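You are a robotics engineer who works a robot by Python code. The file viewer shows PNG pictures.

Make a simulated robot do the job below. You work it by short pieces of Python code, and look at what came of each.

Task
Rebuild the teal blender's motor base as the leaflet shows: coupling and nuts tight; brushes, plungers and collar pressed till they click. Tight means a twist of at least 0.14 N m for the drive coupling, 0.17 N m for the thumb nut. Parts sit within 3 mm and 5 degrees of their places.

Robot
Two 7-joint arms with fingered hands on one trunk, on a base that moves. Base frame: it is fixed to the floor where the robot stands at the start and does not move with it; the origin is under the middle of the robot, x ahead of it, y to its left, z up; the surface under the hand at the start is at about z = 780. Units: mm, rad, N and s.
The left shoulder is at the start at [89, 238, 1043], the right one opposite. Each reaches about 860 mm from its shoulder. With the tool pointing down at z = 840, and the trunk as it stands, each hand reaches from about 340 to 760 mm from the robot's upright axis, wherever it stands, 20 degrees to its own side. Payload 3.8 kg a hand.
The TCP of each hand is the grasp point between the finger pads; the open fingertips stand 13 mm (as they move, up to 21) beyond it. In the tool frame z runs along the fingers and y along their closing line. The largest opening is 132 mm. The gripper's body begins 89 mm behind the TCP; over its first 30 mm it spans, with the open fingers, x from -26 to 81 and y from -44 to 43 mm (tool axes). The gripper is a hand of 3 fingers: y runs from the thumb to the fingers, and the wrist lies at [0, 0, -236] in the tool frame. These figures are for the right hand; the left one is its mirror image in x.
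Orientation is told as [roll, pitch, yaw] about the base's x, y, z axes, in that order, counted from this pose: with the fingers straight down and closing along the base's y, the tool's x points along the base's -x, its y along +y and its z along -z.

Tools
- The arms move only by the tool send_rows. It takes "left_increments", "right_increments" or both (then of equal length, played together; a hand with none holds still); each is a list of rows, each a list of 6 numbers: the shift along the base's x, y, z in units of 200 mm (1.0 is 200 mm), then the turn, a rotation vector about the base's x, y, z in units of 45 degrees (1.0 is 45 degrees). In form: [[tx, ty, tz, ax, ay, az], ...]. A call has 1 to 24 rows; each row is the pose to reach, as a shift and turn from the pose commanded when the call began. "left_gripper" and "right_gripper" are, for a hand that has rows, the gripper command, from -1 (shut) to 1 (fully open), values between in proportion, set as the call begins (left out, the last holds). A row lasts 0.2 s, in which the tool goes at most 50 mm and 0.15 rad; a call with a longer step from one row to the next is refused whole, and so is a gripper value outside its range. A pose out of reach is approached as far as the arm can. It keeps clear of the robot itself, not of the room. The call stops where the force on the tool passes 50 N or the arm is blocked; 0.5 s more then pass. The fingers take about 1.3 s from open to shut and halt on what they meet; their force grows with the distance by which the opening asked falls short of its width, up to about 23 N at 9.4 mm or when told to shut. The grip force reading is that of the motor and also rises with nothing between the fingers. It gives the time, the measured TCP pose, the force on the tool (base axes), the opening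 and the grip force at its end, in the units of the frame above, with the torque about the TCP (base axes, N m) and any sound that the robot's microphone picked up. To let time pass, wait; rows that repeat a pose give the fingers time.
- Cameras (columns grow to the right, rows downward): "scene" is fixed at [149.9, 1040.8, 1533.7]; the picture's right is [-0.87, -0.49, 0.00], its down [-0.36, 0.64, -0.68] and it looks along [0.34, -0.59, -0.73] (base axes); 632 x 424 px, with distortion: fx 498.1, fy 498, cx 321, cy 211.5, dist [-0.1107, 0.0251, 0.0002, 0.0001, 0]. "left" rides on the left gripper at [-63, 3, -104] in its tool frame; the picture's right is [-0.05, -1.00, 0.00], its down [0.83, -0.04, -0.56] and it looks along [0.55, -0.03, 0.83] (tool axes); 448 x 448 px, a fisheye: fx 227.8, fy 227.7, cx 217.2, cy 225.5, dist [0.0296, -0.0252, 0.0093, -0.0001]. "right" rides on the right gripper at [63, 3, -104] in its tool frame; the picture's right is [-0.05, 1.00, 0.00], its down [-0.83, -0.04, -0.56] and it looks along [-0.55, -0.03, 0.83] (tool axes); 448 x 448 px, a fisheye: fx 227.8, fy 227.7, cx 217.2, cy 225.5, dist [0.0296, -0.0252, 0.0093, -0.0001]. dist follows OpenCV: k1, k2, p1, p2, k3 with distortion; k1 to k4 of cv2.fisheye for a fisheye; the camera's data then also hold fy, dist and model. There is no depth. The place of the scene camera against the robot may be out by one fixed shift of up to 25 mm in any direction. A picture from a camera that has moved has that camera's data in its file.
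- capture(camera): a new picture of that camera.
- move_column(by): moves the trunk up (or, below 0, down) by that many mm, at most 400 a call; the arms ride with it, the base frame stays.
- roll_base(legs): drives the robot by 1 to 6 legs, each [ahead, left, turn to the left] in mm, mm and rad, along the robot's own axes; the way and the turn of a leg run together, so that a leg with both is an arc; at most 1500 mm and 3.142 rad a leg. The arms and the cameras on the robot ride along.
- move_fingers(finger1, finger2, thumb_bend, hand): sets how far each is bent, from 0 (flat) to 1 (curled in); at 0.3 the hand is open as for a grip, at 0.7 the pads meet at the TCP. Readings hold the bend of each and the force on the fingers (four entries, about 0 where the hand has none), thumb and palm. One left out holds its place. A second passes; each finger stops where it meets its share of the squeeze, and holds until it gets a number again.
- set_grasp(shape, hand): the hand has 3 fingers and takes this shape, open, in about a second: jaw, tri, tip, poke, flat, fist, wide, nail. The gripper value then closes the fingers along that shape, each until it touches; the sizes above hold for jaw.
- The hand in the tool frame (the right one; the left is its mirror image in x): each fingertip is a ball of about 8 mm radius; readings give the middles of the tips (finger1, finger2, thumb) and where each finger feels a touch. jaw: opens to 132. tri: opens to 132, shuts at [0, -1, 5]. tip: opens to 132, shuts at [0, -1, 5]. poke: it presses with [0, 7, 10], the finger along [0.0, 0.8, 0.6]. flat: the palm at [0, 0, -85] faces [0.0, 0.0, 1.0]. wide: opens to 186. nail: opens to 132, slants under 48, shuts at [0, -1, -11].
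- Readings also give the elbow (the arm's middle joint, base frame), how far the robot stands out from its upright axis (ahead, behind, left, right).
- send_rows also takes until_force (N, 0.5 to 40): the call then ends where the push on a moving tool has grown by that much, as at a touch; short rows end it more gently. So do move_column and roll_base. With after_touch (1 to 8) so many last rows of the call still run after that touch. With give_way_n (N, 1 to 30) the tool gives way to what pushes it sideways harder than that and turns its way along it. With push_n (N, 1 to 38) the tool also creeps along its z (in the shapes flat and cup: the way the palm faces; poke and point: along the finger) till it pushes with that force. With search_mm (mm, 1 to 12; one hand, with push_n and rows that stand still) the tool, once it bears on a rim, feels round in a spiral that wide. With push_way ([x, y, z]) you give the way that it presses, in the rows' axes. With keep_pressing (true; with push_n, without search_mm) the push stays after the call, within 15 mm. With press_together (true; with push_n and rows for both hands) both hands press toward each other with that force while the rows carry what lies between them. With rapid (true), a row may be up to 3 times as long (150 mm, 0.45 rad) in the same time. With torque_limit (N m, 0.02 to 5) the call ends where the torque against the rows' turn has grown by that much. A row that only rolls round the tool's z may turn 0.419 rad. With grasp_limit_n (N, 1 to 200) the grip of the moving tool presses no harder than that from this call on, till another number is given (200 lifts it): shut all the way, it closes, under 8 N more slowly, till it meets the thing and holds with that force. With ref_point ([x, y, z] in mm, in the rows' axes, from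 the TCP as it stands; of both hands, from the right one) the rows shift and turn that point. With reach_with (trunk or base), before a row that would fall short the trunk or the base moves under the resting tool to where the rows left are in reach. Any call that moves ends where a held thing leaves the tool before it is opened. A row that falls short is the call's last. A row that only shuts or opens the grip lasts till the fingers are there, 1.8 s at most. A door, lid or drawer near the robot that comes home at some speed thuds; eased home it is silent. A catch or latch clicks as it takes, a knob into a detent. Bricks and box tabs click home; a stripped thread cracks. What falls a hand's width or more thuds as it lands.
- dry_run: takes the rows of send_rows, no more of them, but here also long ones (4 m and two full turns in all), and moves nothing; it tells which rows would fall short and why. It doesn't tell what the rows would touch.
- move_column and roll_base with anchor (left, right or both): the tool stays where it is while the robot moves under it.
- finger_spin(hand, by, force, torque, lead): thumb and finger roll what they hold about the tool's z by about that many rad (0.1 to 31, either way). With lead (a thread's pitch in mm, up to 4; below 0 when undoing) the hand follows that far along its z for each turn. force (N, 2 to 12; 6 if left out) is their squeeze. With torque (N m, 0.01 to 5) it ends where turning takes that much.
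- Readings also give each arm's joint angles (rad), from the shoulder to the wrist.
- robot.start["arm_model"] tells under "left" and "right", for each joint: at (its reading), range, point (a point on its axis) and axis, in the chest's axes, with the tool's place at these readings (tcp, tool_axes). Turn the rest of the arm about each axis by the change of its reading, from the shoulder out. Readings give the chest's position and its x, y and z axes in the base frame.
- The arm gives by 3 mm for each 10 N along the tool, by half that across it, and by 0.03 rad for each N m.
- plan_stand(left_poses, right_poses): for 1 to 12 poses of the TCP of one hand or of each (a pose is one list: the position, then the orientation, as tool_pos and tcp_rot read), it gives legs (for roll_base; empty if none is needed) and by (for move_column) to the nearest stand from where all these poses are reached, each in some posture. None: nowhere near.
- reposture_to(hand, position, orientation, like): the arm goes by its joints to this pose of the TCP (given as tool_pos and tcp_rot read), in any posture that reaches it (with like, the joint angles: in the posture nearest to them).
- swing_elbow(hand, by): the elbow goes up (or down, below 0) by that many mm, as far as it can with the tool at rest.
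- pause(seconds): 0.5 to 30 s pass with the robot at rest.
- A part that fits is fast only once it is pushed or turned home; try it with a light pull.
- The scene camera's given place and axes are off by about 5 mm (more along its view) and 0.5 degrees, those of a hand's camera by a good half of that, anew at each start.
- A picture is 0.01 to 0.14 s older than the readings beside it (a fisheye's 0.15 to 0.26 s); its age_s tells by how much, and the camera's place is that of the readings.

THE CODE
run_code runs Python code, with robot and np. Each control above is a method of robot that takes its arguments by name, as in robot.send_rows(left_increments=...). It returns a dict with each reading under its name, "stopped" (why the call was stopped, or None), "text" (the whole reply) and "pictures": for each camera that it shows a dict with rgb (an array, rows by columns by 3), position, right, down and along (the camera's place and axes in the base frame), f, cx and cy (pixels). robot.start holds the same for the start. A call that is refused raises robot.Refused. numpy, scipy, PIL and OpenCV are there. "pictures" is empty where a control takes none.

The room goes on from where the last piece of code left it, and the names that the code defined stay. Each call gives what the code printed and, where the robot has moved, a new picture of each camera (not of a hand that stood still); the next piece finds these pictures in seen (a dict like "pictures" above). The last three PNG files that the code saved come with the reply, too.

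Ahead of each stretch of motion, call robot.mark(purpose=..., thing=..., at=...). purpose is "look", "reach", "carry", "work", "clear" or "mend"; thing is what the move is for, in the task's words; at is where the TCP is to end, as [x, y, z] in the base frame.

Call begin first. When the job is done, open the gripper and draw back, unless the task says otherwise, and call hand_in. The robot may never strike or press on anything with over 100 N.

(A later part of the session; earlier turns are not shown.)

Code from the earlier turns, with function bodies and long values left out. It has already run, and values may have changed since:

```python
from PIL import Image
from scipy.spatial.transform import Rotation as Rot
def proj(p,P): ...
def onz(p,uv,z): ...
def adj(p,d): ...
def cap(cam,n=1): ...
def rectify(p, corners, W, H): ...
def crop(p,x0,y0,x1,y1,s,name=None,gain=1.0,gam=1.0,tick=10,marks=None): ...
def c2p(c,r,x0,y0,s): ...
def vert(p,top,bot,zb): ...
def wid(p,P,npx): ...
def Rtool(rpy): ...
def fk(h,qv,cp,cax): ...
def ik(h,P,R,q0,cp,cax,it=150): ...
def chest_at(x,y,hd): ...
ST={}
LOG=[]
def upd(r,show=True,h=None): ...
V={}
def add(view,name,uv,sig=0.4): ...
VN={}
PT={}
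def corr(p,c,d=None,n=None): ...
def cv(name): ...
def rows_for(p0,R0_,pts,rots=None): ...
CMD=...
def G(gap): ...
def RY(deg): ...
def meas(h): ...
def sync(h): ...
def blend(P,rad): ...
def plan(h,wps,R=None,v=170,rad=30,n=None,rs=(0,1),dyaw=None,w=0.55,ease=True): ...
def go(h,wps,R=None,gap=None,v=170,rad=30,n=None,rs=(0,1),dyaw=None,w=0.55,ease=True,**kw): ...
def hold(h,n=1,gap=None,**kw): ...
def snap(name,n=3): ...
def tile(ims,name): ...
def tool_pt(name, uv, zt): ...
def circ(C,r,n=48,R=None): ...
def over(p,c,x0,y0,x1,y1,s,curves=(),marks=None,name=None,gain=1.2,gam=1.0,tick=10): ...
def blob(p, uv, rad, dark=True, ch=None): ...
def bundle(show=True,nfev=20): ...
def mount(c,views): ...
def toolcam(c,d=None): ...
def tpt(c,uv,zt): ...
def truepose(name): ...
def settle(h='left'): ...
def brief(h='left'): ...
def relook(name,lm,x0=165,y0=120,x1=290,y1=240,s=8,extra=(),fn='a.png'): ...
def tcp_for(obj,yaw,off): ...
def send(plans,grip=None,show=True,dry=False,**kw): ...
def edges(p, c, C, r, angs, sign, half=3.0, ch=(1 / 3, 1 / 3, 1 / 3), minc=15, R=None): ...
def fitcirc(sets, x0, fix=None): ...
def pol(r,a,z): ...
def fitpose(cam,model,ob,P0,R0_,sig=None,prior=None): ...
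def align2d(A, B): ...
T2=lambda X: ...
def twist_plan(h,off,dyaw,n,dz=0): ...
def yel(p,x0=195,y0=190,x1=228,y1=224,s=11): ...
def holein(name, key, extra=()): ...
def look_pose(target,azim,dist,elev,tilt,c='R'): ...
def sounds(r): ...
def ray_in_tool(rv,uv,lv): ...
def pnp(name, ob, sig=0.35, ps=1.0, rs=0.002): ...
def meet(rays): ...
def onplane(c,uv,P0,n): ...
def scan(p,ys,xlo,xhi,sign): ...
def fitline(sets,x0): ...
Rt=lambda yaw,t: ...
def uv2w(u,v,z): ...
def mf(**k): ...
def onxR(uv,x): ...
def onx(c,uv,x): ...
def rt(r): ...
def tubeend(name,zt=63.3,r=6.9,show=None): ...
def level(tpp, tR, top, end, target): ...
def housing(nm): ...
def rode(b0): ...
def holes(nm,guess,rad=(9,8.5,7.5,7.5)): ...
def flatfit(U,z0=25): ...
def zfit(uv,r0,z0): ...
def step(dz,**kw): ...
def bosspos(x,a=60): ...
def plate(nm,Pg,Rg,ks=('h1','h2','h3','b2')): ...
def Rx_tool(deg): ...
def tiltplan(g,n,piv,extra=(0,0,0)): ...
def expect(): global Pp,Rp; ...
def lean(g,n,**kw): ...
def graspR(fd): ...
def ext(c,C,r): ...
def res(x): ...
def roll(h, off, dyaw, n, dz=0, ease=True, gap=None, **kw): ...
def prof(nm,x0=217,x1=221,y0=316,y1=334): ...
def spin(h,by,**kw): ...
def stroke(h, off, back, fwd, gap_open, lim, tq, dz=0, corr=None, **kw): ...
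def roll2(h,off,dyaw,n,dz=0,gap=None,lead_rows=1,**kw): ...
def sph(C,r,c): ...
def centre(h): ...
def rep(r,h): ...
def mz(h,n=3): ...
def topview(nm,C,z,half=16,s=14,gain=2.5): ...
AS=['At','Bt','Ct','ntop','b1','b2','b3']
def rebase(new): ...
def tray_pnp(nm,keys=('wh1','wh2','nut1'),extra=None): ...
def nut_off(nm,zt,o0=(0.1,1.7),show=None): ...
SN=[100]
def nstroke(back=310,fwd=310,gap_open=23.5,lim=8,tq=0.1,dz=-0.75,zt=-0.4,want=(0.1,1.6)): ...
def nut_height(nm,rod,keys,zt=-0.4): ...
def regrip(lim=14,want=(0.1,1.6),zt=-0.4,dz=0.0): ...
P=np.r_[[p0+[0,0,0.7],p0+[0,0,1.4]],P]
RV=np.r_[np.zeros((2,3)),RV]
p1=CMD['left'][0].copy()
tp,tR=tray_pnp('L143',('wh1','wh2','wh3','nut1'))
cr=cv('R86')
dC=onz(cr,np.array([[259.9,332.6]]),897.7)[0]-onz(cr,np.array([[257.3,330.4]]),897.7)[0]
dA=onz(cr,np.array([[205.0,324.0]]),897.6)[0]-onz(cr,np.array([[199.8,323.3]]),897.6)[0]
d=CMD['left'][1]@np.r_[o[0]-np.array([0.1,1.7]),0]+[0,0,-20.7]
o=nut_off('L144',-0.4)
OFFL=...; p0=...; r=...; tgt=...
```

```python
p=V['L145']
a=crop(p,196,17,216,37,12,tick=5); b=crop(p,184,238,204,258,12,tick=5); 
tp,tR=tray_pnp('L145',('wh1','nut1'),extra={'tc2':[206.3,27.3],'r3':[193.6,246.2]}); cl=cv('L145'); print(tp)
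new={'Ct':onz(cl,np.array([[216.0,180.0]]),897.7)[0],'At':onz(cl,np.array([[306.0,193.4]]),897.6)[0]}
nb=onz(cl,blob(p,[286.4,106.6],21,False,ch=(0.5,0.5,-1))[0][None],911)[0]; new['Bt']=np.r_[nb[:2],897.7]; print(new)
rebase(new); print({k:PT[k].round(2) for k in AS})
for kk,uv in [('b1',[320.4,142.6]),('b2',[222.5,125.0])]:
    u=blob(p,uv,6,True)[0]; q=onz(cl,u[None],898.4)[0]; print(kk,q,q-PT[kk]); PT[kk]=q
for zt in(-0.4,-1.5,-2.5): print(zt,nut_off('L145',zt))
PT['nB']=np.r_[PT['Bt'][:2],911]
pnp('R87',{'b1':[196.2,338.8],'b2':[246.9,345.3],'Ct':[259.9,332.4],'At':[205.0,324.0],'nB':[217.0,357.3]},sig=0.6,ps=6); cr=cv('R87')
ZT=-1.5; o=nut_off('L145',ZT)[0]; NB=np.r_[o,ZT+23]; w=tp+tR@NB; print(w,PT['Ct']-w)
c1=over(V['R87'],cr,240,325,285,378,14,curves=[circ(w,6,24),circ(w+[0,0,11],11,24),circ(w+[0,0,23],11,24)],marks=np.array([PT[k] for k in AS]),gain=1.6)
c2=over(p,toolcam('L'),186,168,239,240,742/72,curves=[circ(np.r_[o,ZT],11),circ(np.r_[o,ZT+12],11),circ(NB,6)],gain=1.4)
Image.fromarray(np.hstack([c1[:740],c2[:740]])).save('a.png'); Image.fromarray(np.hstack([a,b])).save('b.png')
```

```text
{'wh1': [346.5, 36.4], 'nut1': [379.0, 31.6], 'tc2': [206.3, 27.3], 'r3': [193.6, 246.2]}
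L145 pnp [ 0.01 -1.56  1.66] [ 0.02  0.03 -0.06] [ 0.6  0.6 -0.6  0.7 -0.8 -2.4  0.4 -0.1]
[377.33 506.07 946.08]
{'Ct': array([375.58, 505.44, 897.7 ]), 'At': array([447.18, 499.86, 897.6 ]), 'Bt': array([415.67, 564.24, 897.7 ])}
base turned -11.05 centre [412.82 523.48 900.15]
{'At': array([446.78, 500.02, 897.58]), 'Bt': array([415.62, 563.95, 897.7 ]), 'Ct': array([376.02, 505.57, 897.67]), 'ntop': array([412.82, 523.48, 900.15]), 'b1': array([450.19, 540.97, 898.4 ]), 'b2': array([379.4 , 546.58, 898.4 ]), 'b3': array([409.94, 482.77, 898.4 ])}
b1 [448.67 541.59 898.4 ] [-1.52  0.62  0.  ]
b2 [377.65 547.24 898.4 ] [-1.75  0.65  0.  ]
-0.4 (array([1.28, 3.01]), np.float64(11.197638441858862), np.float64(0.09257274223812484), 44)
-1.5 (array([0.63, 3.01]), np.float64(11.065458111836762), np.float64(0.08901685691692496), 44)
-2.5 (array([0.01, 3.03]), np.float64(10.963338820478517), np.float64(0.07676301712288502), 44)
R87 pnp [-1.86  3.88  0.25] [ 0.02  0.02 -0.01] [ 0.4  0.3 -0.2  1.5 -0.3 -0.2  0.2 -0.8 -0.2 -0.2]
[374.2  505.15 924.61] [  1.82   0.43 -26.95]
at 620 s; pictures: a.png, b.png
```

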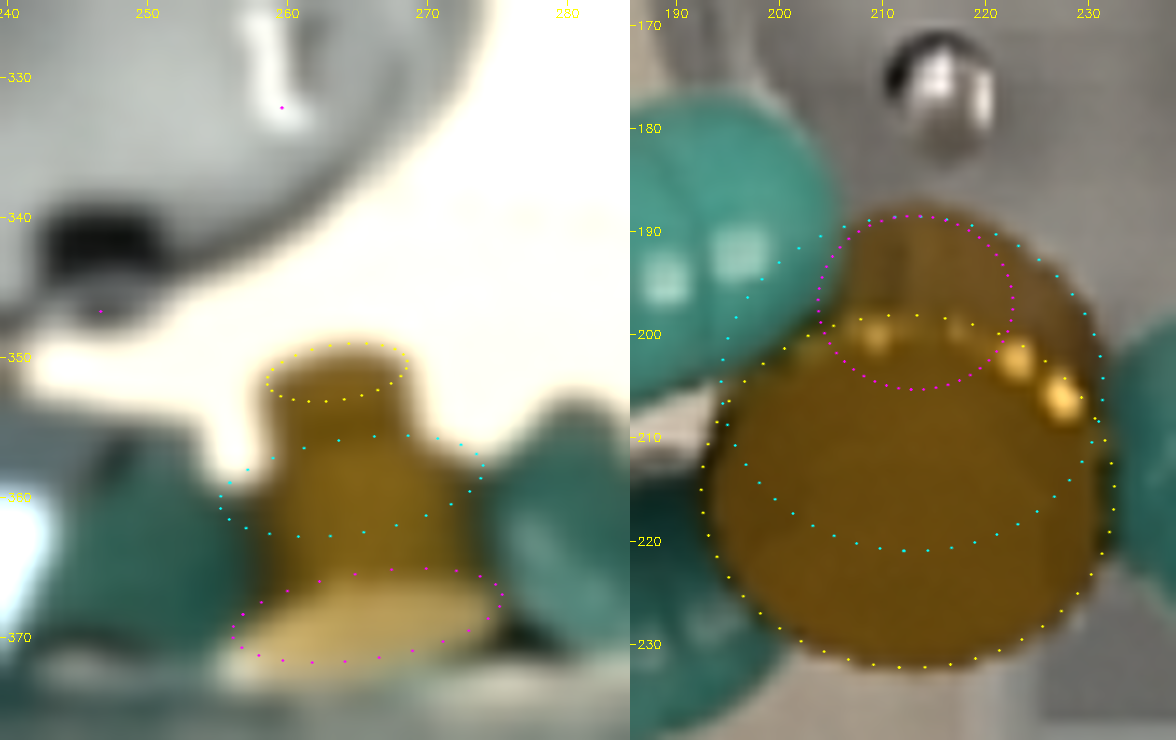

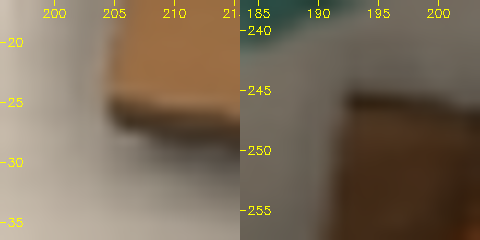

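```python
tp,tR=tray_pnp('L145',('wh1','nut1'),extra={'tc2':[204.8,25.0],'r3':[192.3,246.3]}); cl=cv('L145'); print(tp)
new={'Ct':onz(cl,np.array([[216.2,180.2]]),897.7)[0],'At':onz(cl,np.array([[306.0,193.4]]),897.6)[0]}
nb=onz(cl,blob(p,[286.4,106.6],21,False,ch=(0.5,0.5,-1))[0][None],911)[0]; new['Bt']=np.r_[nb[:2],897.7]
rebase(new); print({k:(new[k]-PT[k]).round(2) for k in new}); PT.update(new); PT['nB']=np.r_[PT['Bt'][:2],911]
for kk,uv in [('b1',[320.4,142.6]),('b2',[222.5,125.0])]: PT[kk]=onz(cl,blob(p,uv,6,True)[0][None],898.4)[0]
ZT=-2.3; NB=np.array([-0.1,3.0,ZT+23]); w=tp+tR@NB; d=PT['Ct']+[0,0,2.5]-w; print(w,d)
r=go('left',[CMD['left'][0]+d],n=4,show=False); settle(); snap('L146',4); snap('R88',5); VN['R88']=VN['R87']
p=V['L146']; cl=cv('L146'); unb=blob(p,proj(cl,PT['nB'][None])[0],23,False,ch=(0.5,0.5,-1))[0]
tp,tR=tray_pnp('L146',('wh1','b1','b2'),extra={'nB':unb}); w=tp+tR@NB; print(tp,w,PT['Ct']-w)
a=over(p,cv('L146'),180,90,350,250,5,curves=[circ(w,6,24),circ(w+[0,0,11],11,24),circ(w+[0,0,23],11,24)],marks=np.array([PT[k] for k in AS+['nB']]),gain=1.4)
b=over(V['R88'],cv('R88'),240,315,285,368,800/53,curves=[circ(w,6,24),circ(w+[0,0,23],11,24)],marks=np.array([PT[k] for k in AS]),gain=1.6)
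Image.fromarray(np.hstack([a,b[:800]])).save('a.png')
```

```text
{'wh1': [346.5, 36.4], 'nut1': [379.0, 31.6], 'tc2': [204.8, 25.0], 'r3': [192.3, 246.3]}
L145 pnp [ 1.18 -1.56  0.26] [-0.01  0.02  0.04] [ 0.3  0.2 -0.6  0.3 -0.4 -0.6  0.6  0.1]
[378.63 506.   944.73]
base turned -10.83 centre [413.8  523.83 900.15]
{'Ct': array([-0.03, -0.01,  0.03]), 'At': array([0.02, 0.01, 0.02]), 'Bt': array([ 0.02, -0.  ,  0.  ])}
[375.52 505.8  924.05] [  1.52  -0.03 -23.85]
{'wh1': [356.3, 32.6], 'b1': [331.9, 152.7], 'b2': [220.4, 131.9], 'nB': [295.6, 110.9]}
L146 pnp [1.25 0.68 0.44] [-0.01 -0.02 -0.09] [ 0.1  0.3  0.   0.1 -0.3 -0.9  0.1  0.4]
[380.03 506.5  921.69] [376.92 506.29 901.  ] [ 0.12 -0.52 -3.3 ]
at 622 s; pictures: scene, left, a.png
```

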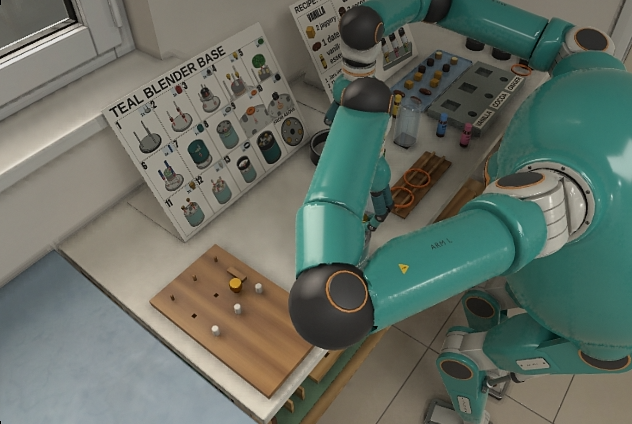

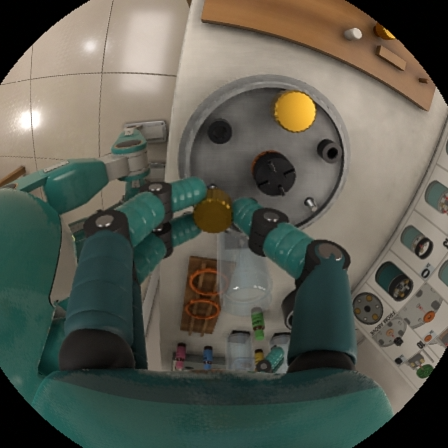

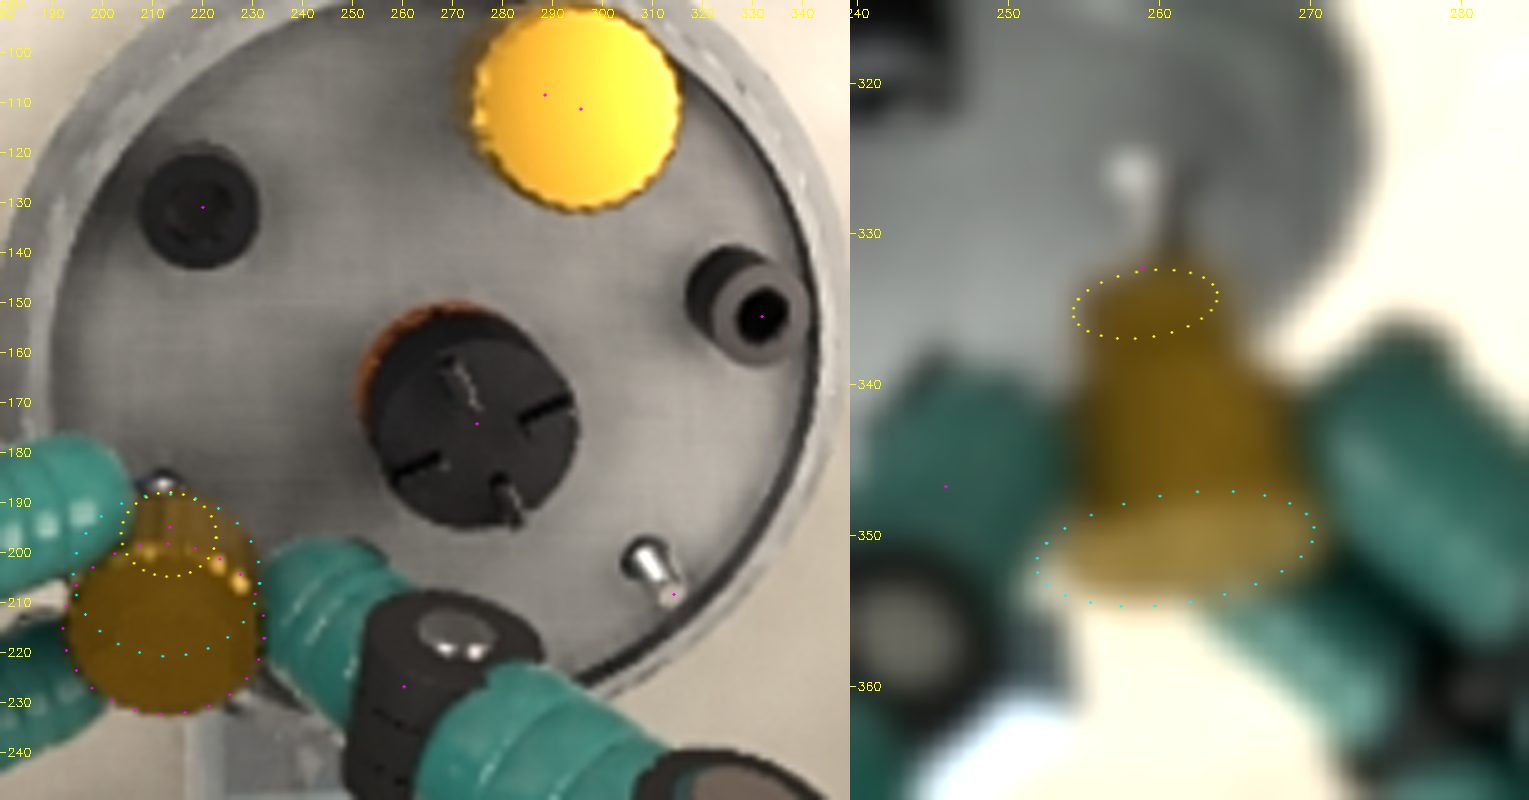

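```python
z0=CMD['left'][0][2]
r=go('left',[CMD['left'][0]+[0.1,-0.5,-9.3]],n=6,ease=False,until_force=3,show=False); rep(r,'left'); print(z0-CMD['left'][0][2],r["left joints allow a turn about the tool's z of"])
snap('L147',3); p=V['L147']; cl=cv('L147'); unb=blob(p,proj(cl,PT['nB'][None])[0],25,False,ch=(0.5,0.5,-1))[0]
tp,tR=tray_pnp('L147',('wh1','b1','b2'),extra={'nB':unb}); o=nut_off('L147',ZT,o0=(0.1,2.8),show='a.png'); print(o); w=tp+tR@np.r_[o[0],ZT+23]; print(tp,w,PT['Ct']-w)
```

```text
t 623.3 done 0 p [381.3, 506.4, 911.9] F [-1.0, -0.2, 2.1] M [0.0, -0.01, -0.03] ff [3.1, 4.7, 0.0, 0.1, 7.1, 0.0] ctr [-0.   2.2] R 16.5 j [1.684, 1.318] stop None []
9.299999999999955 [4.363, -1.571]
{'wh1': [361.1, 31.5], 'b1': [338.1, 157.0], 'b2': [220.4, 133.8], 'nB': [301.2, 112.9]}
L147 pnp [ 0.35  0.36 -0.51] [-0.02  0.   -0.05] [-0.   0.3 -0.   0.  -0.2 -0.3  0.2  0.1]
(array([0.58, 3.12]), np.float64(11.132968477366157), np.float64(0.08397390630112955), 44)
[380.07 506.16 912.8 ] [376.87 505.27 892.12] [0.17 0.5  5.58]
at 623 s; pictures: scene, left, a.png
```

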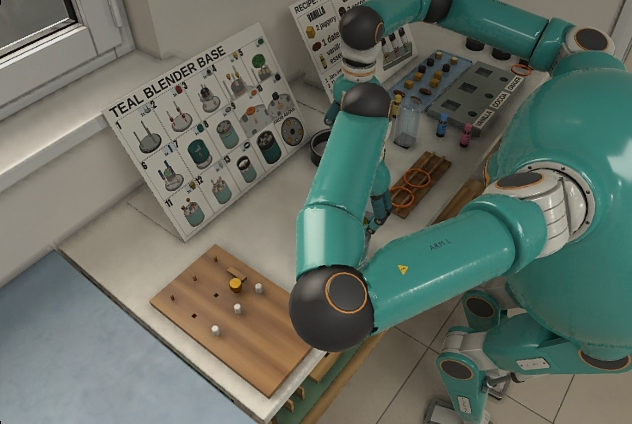

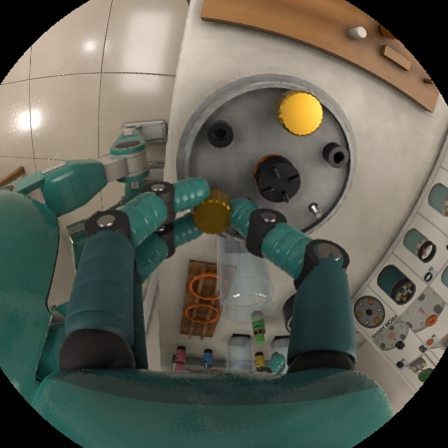

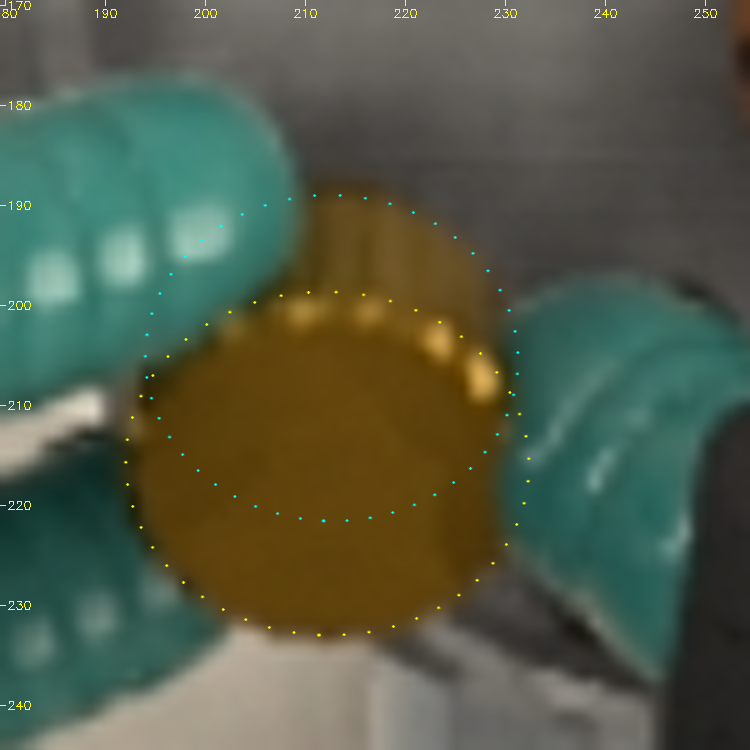

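```python
robot.mark(purpose='work',thing='thumb nut',at=[378,506,911])
r=roll2('left',(0.2,3.0),-235,14,push_n=3,torque_limit=0.12); rep(r,'left'); print(r["left joints allow a turn about the tool's z of"])
def nstroke(back=310,fwd=310,gap_open=23.5,lim=9,tq=0.1,dz=-0.75,zt0=-0.4,zt=-0.4,want=(0.1,1.6),up=0.0):
    h='left'
    SN[0]+=1; nm=f'L{SN[0]}'; snap(nm,2); o,_,e,_=nut_off(nm,zt0,o0=centre(h)[0]+[0,0.5])
    F=np.array(ST['left_wrist_force']); Ra=CMD[h][1]; of=o+(Ra.T@F)[:2]*0.15
    d=Ra@np.r_[of-np.array(want),0]; d[2]=up+(np.clip(F[2]*0.25,-0.5,0.8) if abs(F[2])>1.2 else 0)
    if np.linalg.norm(d[:2])>3 or e>0.45: print('large offset',o,F,e); return None
    n=int(np.ceil(np.radians(back)/0.41/0.85)); t=np.arange(1,n+1)/n; a=0.15
    u=np.r_[0,np.where(t<a,t*t/(2*a),np.where(t>1-a,(1-a)-(1-t)**2/(2*a),t-a/2))/(1-a)]
    ref=Ra@np.r_[want,0]; p0=CMD[h][0]
    r=robot.send_rows(left_increments=[list(d*[1,1,min(1,i/3)]/200)+[0,0,back*x/45] for i,x in enumerate(u)],left_gripper=G(gap_open),ref_point=ref.tolist()); upd(r,False); LOG.append({k:v for k,v in r.items() if k!='pictures'})
    if r['stopped']: print('back stopped',r['stopped']); sync(h); r['done']=0; return r
    Rz=Rot.from_euler('z',back,degrees=True).as_matrix(); CMD[h]=[p0+d+ref-Rz@ref,Rz@Ra]
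    SN[0]+=1; nm=f'L{SN[0]}'; snap(nm,2); o2,rr,e,n_=nut_off(nm,zt)
    print(f'  held {o.round(1)} shift {d.round(1)} open {o2.round(1)} r {rr:.1f} e {e:.2f} gap {r["left_finger_gap"]} ff {r["left_finger forces"]}')
    if e>0.5 or np.linalg.norm(o2-want)>3: print('doubtful'); return None
    n=int(np.ceil(np.radians(fwd)/0.41/0.85))
    r=roll2(h,o2,-fwd,n,gap=0,dz=dz,grasp_limit_n=lim,torque_limit=tq); rep(r,h)
    return r
SN[0]=200
if not r['stopped']:
    for i in range(3):
        r=nstroke(zt0=-2.8 if i==0 else -0.8,zt=-0.8,up=1.7 if i==0 else 0)
        if r is None or r['stopped']: break
snap('L148',3); snap('R89',5)
Image.fromarray(np.hstack([crop(V[n],175,295,285,378,6,gain=1.6) for n in ['R87','R89']])).save('b.png')
p=V['L148']; over(p,cv('L148'),60,20,330,290,4,marks=np.array([PT[k] for k in AS+['nB']]),gain=1.4,name='a.png');
```

```text
t 626.6 done -235 p [374.2, 505.9, 911.6] F [-0.5, -1.7, 4.4] M [-0.04, -0.01, -0.01] ff [4.5, 5.4, 0.0, 0.0, 8.0, 0.1] ctr [-0.1  3. ] R 16.1 j [2.03, -2.646] stop None []
[0.349, -5.76]
  held [0.5 3.9] shift [ 1.6 -1.8  2.5] open [0.3 2.2] r 11.4 e 0.10 gap 22.7 ff [0.1, 0.0, 0.0, 0.0, 0.0, 0.1]
t 634.8 done -310 p [377.4, 506.3, 912.3] F [-1.2, 3.3, -0.1] M [0.02, 0.01, 0.0] ff [3.6, 4.1, 0.0, 0.0, 9.4, 0.0] ctr [0.1 2.9] R 17.5 j [1.836, -2.71] stop None []
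  held [-0.4  3.3] shift [ 0.4 -1.1  0. ] open [-0.7  0.7] r 11.4 e 0.09 gap 24.7 ff [0.0, 0.0, 0.0, 0.1, 0.0, 0.0]
t 642.8 done -310 p [378.0, 504.5, 911.6] F [2.3, 0.9, 0.4] M [-0.02, 0.03, -0.01] ff [4.0, 4.0, 0.0, 0.0, 5.5, 0.0] ctr [-0.5 -0.6] R 18.0 j [1.819, -2.707] stop None []
  held [-1.5  1.3] shift [-1.1 -0.6  0. ] open [-0.5  0.6] r 11.4 e 0.06 gap 22.6 ff [0.0, 0.0, 0.0, 0.0, 0.0, 0.1]
t 650.8 done -310 p [378.5, 507.4, 910.8] F [0.4, 2.6, 0.5] M [-0.01, 0.01, -0.02] ff [3.7, 4.3, 0.1, 0.1, 6.9, 0.0] ctr [-0.3  0.7] R 17.3 j [1.808, -2.712] stop None []
at 651 s; pictures: scene, left, b.png, a.png
```

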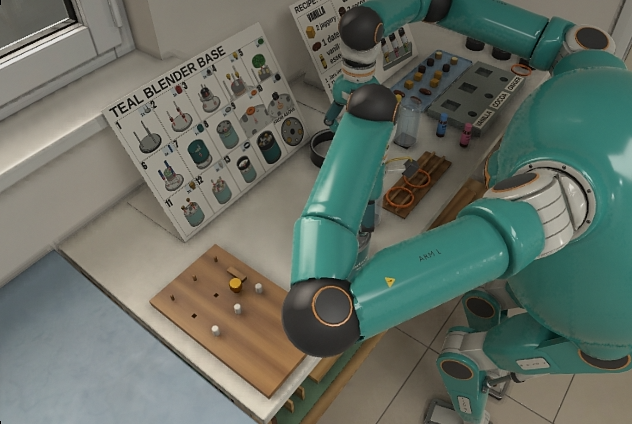

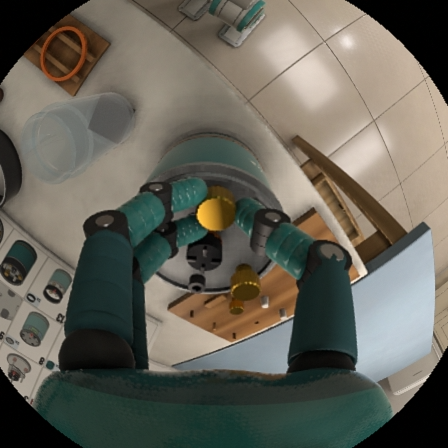

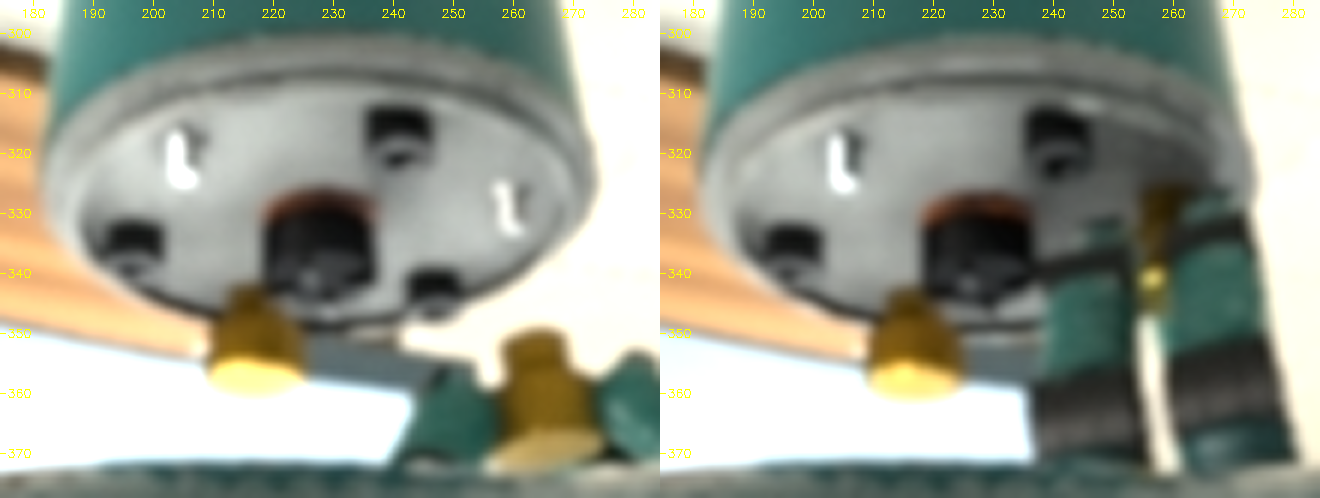

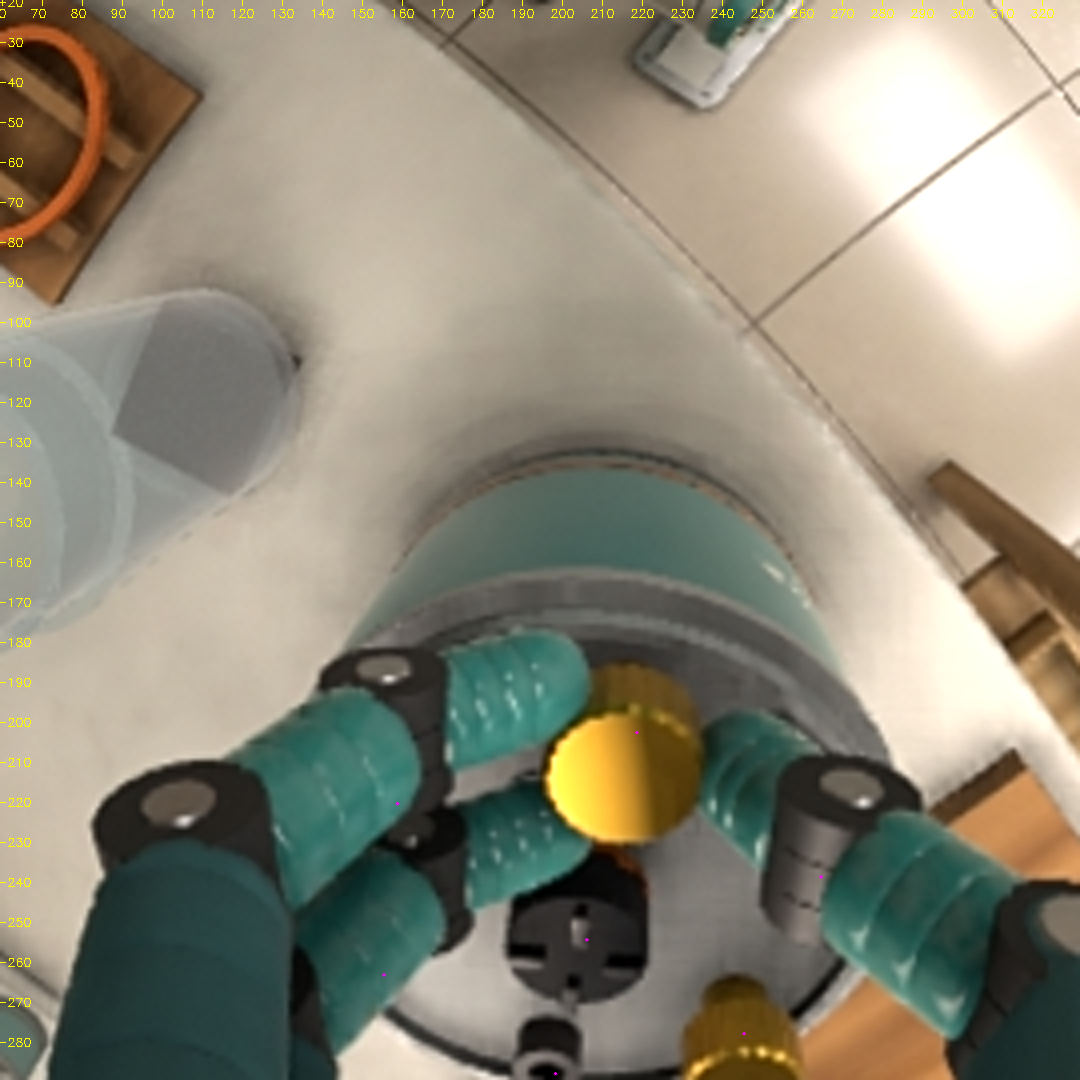

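```python
r=nstroke(zt0=-0.8,zt=-0.8,dz=-0.7)
snap('L149',3); print(nut_off('L149',-0.8,show='a.png'))
```

```text
held [-0.9  1.7] shift [-0.7 -0.3  0. ] open [-0.3  0.9] r 11.4 e 0.08 gap 22.4 ff [0.1, 0.1, 0.0, 0.0, 0.0, 0.1]
t 659.3 done -310 p [377.7, 505.2, 909.4] F [-0.1, 1.6, 0.2] M [-0.02, 0.0, -0.02] ff [4.2, 4.8, 0.1, 0.0, 8.0, 0.0] ctr [0.1 2.2] R 17.2 j [1.796, -2.717] stop None []
(array([-0.8 ,  2.39]), np.float64(11.639970035217043), np.float64(0.29519546049404255), 44)
at 659 s; pictures: scene, a.png
```

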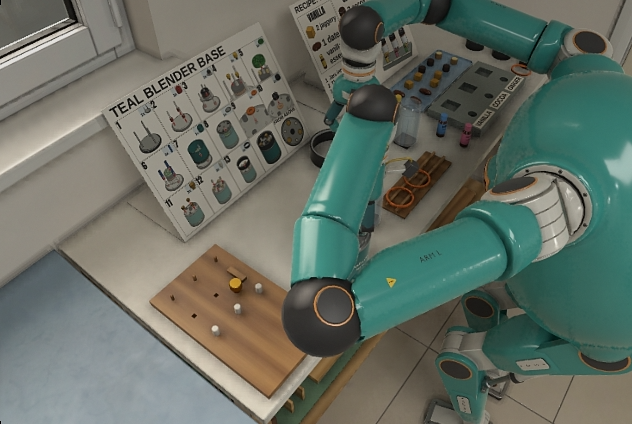

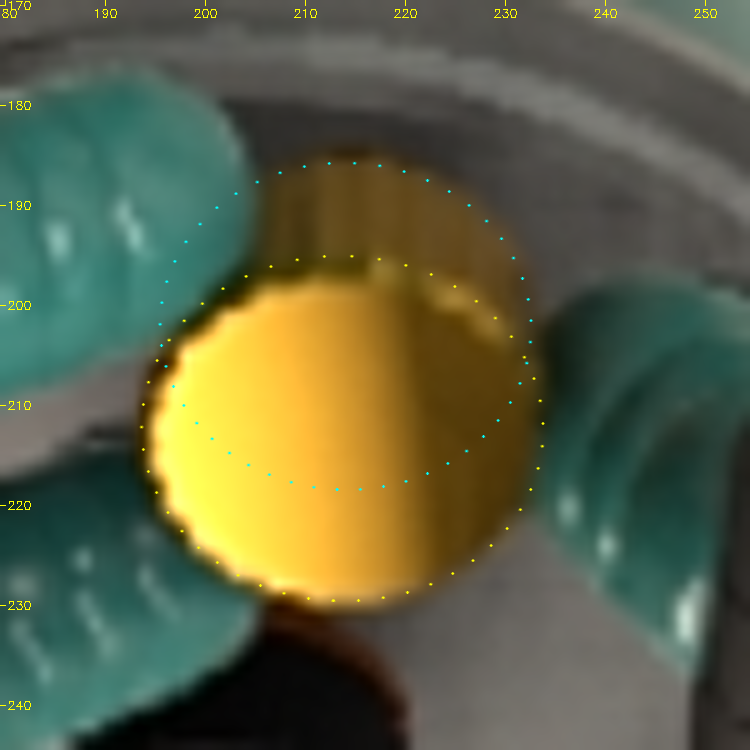

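```python
def windback(back=310,gap_open=23.5,zt0=-0.8,zt=-0.8,want=(0.1,1.6),up=0.0):
    h='left'
    SN[0]+=1; nm=f'L{SN[0]}'; snap(nm,2); o,_,e,_=nut_off(nm,zt0,o0=centre(h)[0]+[0,0.5])
    F=np.array(ST['left_wrist_force']); Ra=CMD[h][1]; of=o+(Ra.T@F)[:2]*0.15
    d=Ra@np.r_[of-np.array(want),0]; d[2]=up+(np.clip(F[2]*0.25,-0.5,0.8) if abs(F[2])>1.2 else 0)
    if np.linalg.norm(d[:2])>3 or e>0.45: print('large offset',o,F,e); return None
    n=int(np.ceil(np.radians(back)/0.41/0.85)); t=np.arange(1,n+1)/n; a=0.15
    u=np.r_[0,np.where(t<a,t*t/(2*a),np.where(t>1-a,(1-a)-(1-t)**2/(2*a),t-a/2))/(1-a)]
    ref=Ra@np.r_[want,0]; p0=CMD[h][0]
    r=robot.send_rows(left_increments=[list(d*[1,1,min(1,i/3)]/200)+[0,0,back*x/45] for i,x in enumerate(u)],left_gripper=G(gap_open),ref_point=ref.tolist()); upd(r,False); LOG.append({k:v for k,v in r.items() if k!='pictures'})
    if r['stopped']: print('back stopped',r['stopped']); sync(h); return None
    Rz=Rot.from_euler('z',back,degrees=True).as_matrix(); CMD[h]=[p0+d+ref-Rz@ref,Rz@Ra]
    SN[0]+=1; nm=f'L{SN[0]}'; snap(nm,2); o2,rr,e,n_=nut_off(nm,zt)
    print(f'  held {o.round(1)} shift {d.round(1)} open {o2.round(1)} r {rr:.1f} e {e:.2f} gap {r["left_finger_gap"]} ff {r["left_finger forces"]}')
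    if e>0.5 or np.linalg.norm(o2-want)>3: print('doubtful'); return None
    return o2
o=windback(zt0=-0.2,zt=-0.2)
if o is not None:
    r=roll2('left',o,-230,21,gap=0,lead_rows=3,grasp_limit_n=19,push_n=4,torque_limit=0.17); rep(r,'left'); print(r['left_grip_force'],r['left_touch'])
    snap('L150',3); snap('R90',5); print(nut_off('L150',-0.8,o0=centre('left')[0],show='a.png'))
    Image.fromarray(np.hstack([crop(V[n],175,295,285,378,6,gain=1.6) for n in ['R89','R90']])).save('b.png')
```

```text
held [-0.6  2.5] shift [-0.1 -0.9  0. ] open [-0.5  0.8] r 11.5 e 0.06 gap 24.4 ff [0.1, 0.0, 0.0, 0.1, 0.0, 0.1]
t 668.7 done -88 p [378.6, 502.8, 908.8] F [0.3, -0.9, 2.0] M [0.04, 0.01, 0.04] ff [10.6, 10.5, 0.0, 0.0, 16.4, 0.0] ctr [-2.3  1.3] R 17.1 j [1.667, 1.114] stop stopped in row 12 (left hand): the torque grew by the amount asked; the commanded pose is now the measured one []
18.6 [[-8.1, 9.4, 5.1], [7.7, 8.0, 3.9], [-1.7, -9.6, 3.3]]
(array([-1.  ,  1.59]), np.float64(11.34110590312127), np.float64(0.1224670127562284), 44)
at 669 s; pictures: scene, left, a.png, b.png
```

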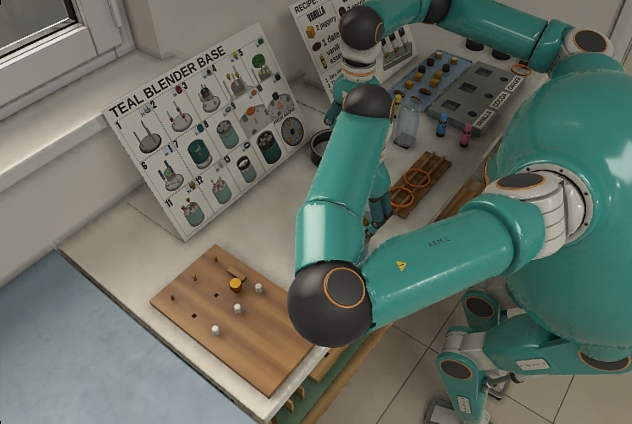

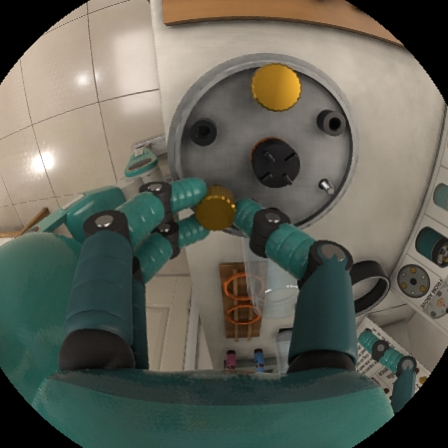

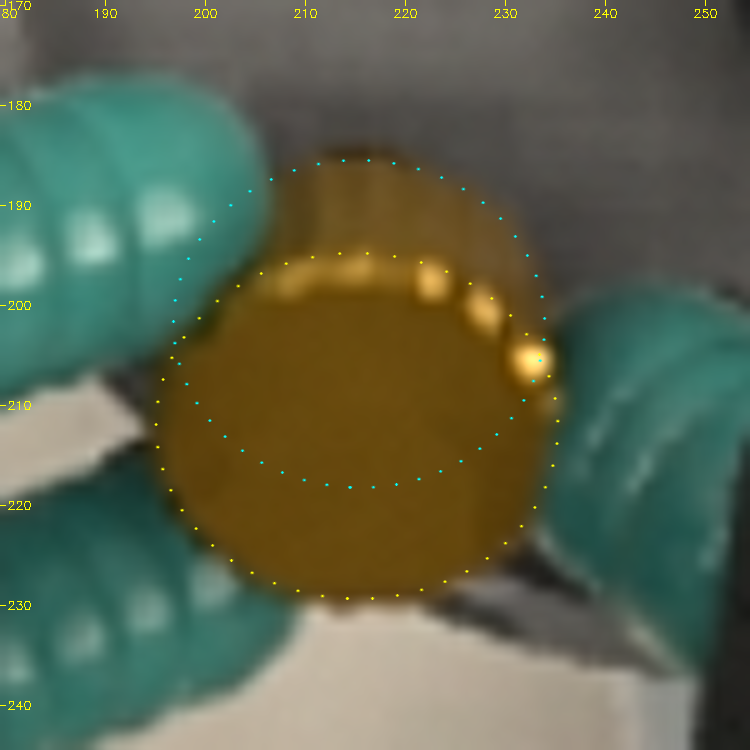

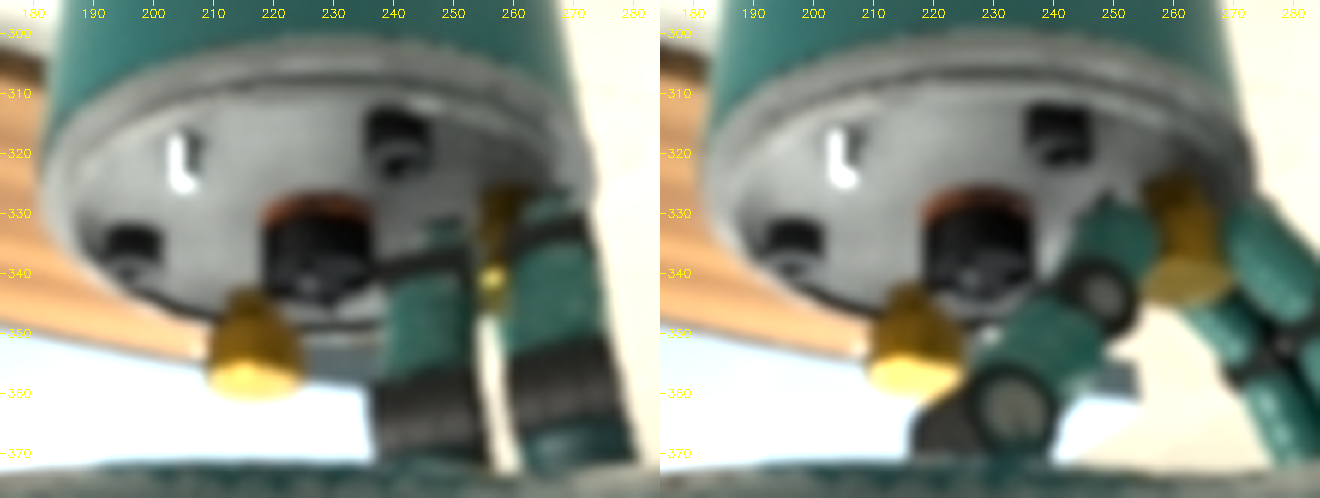

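```python
o=np.array([-1.3,1.5])
r=roll2('left',o,-18,9,gap=0,lead_rows=1,grasp_limit_n=200,push_n=5,torque_limit=0.3); rep(r,'left'); print(r['left_grip_force'],r['left_touch'])
print(mz('left',2),ST['left_mean force'],ST['left_fingertips'],ST['left_finger forces'],ST['left_moment'])
snap('L151',3); snap('R91',5)
Image.fromarray(np.hstack([crop(V['L150'],180,170,255,245,8,gain=1.2),crop(V['L151'],180,170,255,245,8,gain=1.2)])).save('a.png')
Image.fromarray(np.hstack([crop(V[n],175,295,285,378,6,gain=1.6) for n in ['R90','R91']])).save('b.png')
```

```text
t 672.3 done -18 p [378.1, 502.3, 908.4] F [-0.4, -0.6, 5.6] M [0.0, 0.03, 0.27] ff [12.2, 15.6, 0.0, 0.0, 20.7, 0.1] ctr [-2.2  1.4] R 16.9 j [1.684, 0.815] stop None []
23.4 [[-8.1, 11.7, 5.1], [6.7, 8.2, 3.2], [-0.1, -8.8, 3.4]]
[0.27, 0.3] [-0.49, -0.51, 5.52] [[-12.0, 15.2, 4.5], [12.0, 10.6, 4.7], [-0.6, -15.5, 3.1]] [12.1, 15.7, 0.0, 0.1, 20.7, 0.0] [0.04, 0.07, 0.3]
at 673 s; pictures: scene, left, a.png, b.png
```

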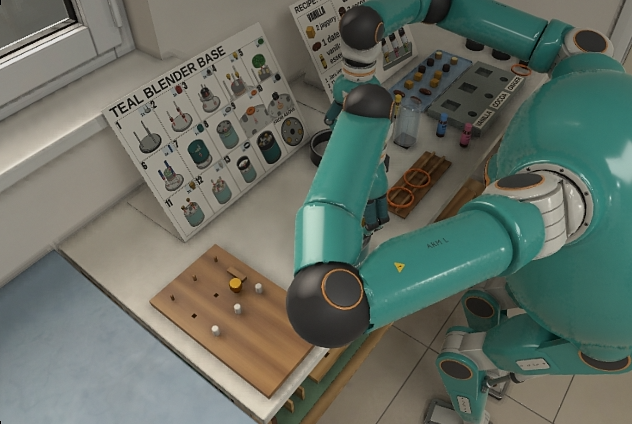

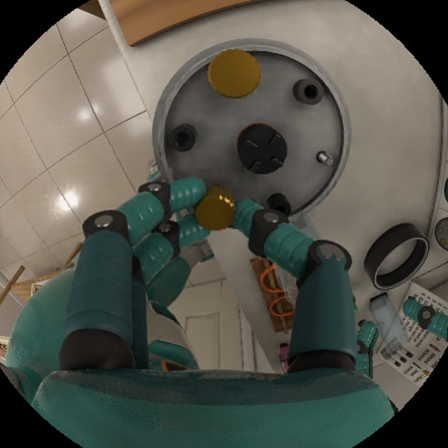

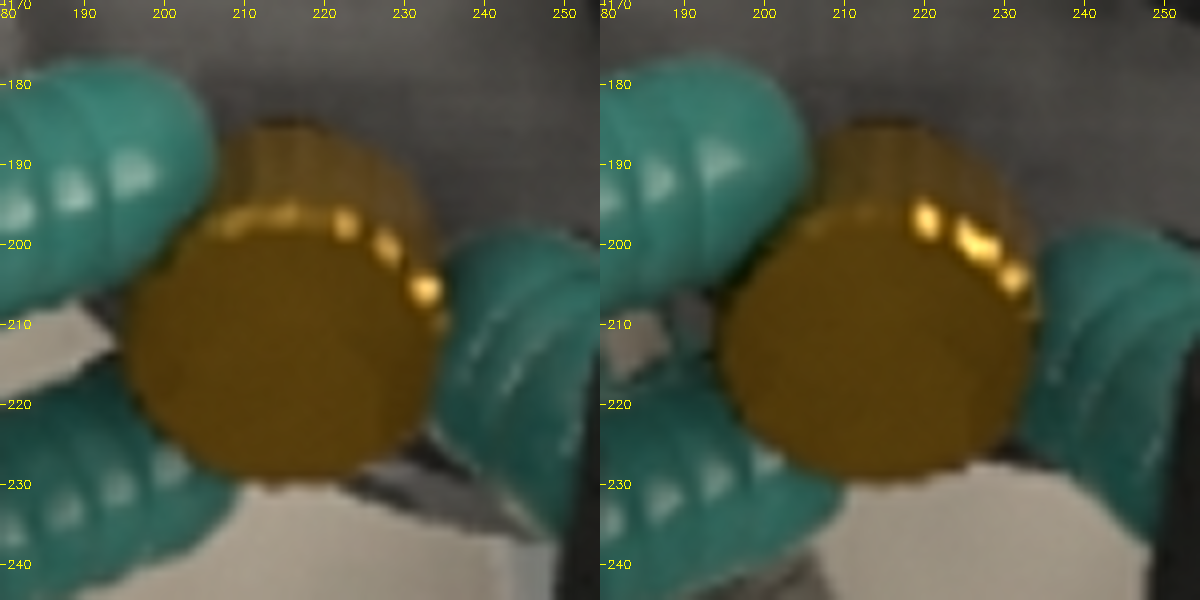

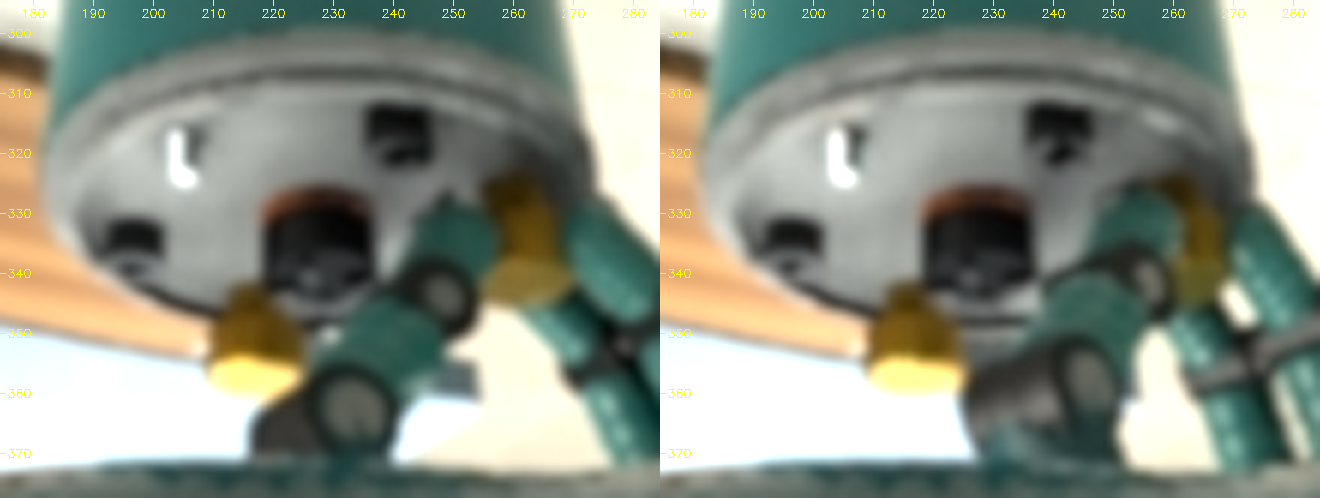

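```python
robot.mark(purpose='clear',thing='thumb nut',at=[378,503,930])
p0=CMD['left'][0].copy(); OFFL=truepose('L151')[0]-p0; print(OFFL)
r=send({'left':(p0+np.outer([0.7,1.4,5,12,20],[0,0,1]),np.zeros((5,3)))},{'left':G(25)},show=False); print(sounds(r),r['left_finger forces'],r['left_wrist_force'])
YW=-30; tgt=np.r_[tcp_for(PT['nut1'],YW,(0.1,1.8)),839.3]; OFFL=np.array([0.8,1.5,-1.0])
robot.mark(purpose='reach',thing='thumb nut',at=tgt.tolist())
p1=CMD['left'][0].copy()
r=go('left',[[p1[0],p1[1],948],[tgt[0]-6,tgt[1]-8,948],tgt-OFFL],RY(YW),gap=38,n=20,rad=25,rs=(0.1,0.9),show=False); brief('left')
settle(); snap('L152',3)
tp,tR=tray_pnp('L152',('wh1','wh2','wh3')); q=tR.T@(PT['nut1']-tp); print(tp,q)
o=nut_off('L152',q[2],o0=q[:2],show='a.png'); print(o)
```

```text
[-0.79  1.07 -0.13]
[] [0.0, 0.0, 0.1, 0.0, 0.0, 0.0] [-0.4, -0.3, -0.5]
  left [539.7, 669.1, 837.3] cmd [538.22 668.4  840.3 ] F [-0.7, 0.1, -0.4] gap 36.4 ff [0.0, 0.1, 0.1, 0.1, 0.1, 0.1] stop None t 680.5
{'wh1': [257.7, 223.3], 'wh2': [190.5, 242.3], 'wh3': [140.4, 262.7]}
L152 pnp [ 7.78 -4.03 10.2 ] [-0.05  0.   -0.11] [ 0.1  0.8  1.3  0.2 -3.9 -5.2]
[545.75 665.5  847.58] [ 7.75  2.15 30.26]
(array([6.63, 2.74]), np.float64(11.249523987499304), np.float64(0.190436375471549), 40)
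at 681 s; pictures: scene, left, a.png
```

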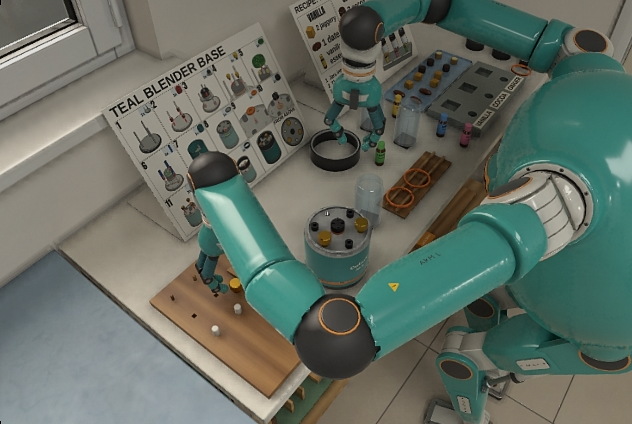

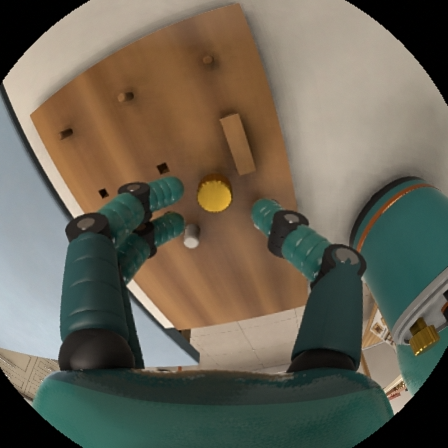

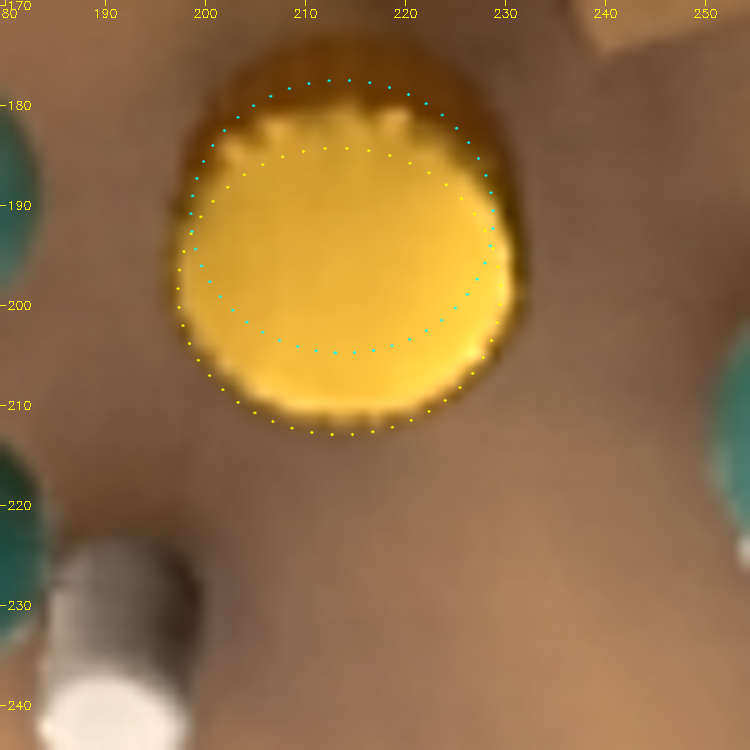

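```python
VN.pop('L152'); print(truepose('L152')[0],V['L152']['tp'])
for zt in (19,20.5,22): print(zt,nut_off('L152',zt,o0=(-0.5,2.3),show='a.png' if zt==20.5 else None))
p=V['L152']; u=blob(p,[190.5,242.3],9.5,False,ch=(0,0,1))[0]
c=cv('L152'); print(onz(c,u[None],810.7),PT['wh2'],onz(c,np.array([[214.2,195.7]]),817.3),PT['nut1'])
```

```text
[537.92 669.5  837.4 ] [540.  669.  837.3]
19 (array([-0.62,  2.42]), np.float64(11.533003267216483), np.float64(0.16100389393244452), 44)
20.5 (array([0.12, 2.41]), np.float64(11.67784955946172), np.float64(0.158194402618129), 44)
22 (array([0.83, 2.37]), np.float64(11.855205284066418), np.float64(0.16059781806052342), 44)
[[509.86 706.97 810.7 ]] [510.54 707.3  810.7 ] [[539.86 671.3  817.3 ]] [539.83 671.51 817.43]
at 681 s; pictures: a.png
```

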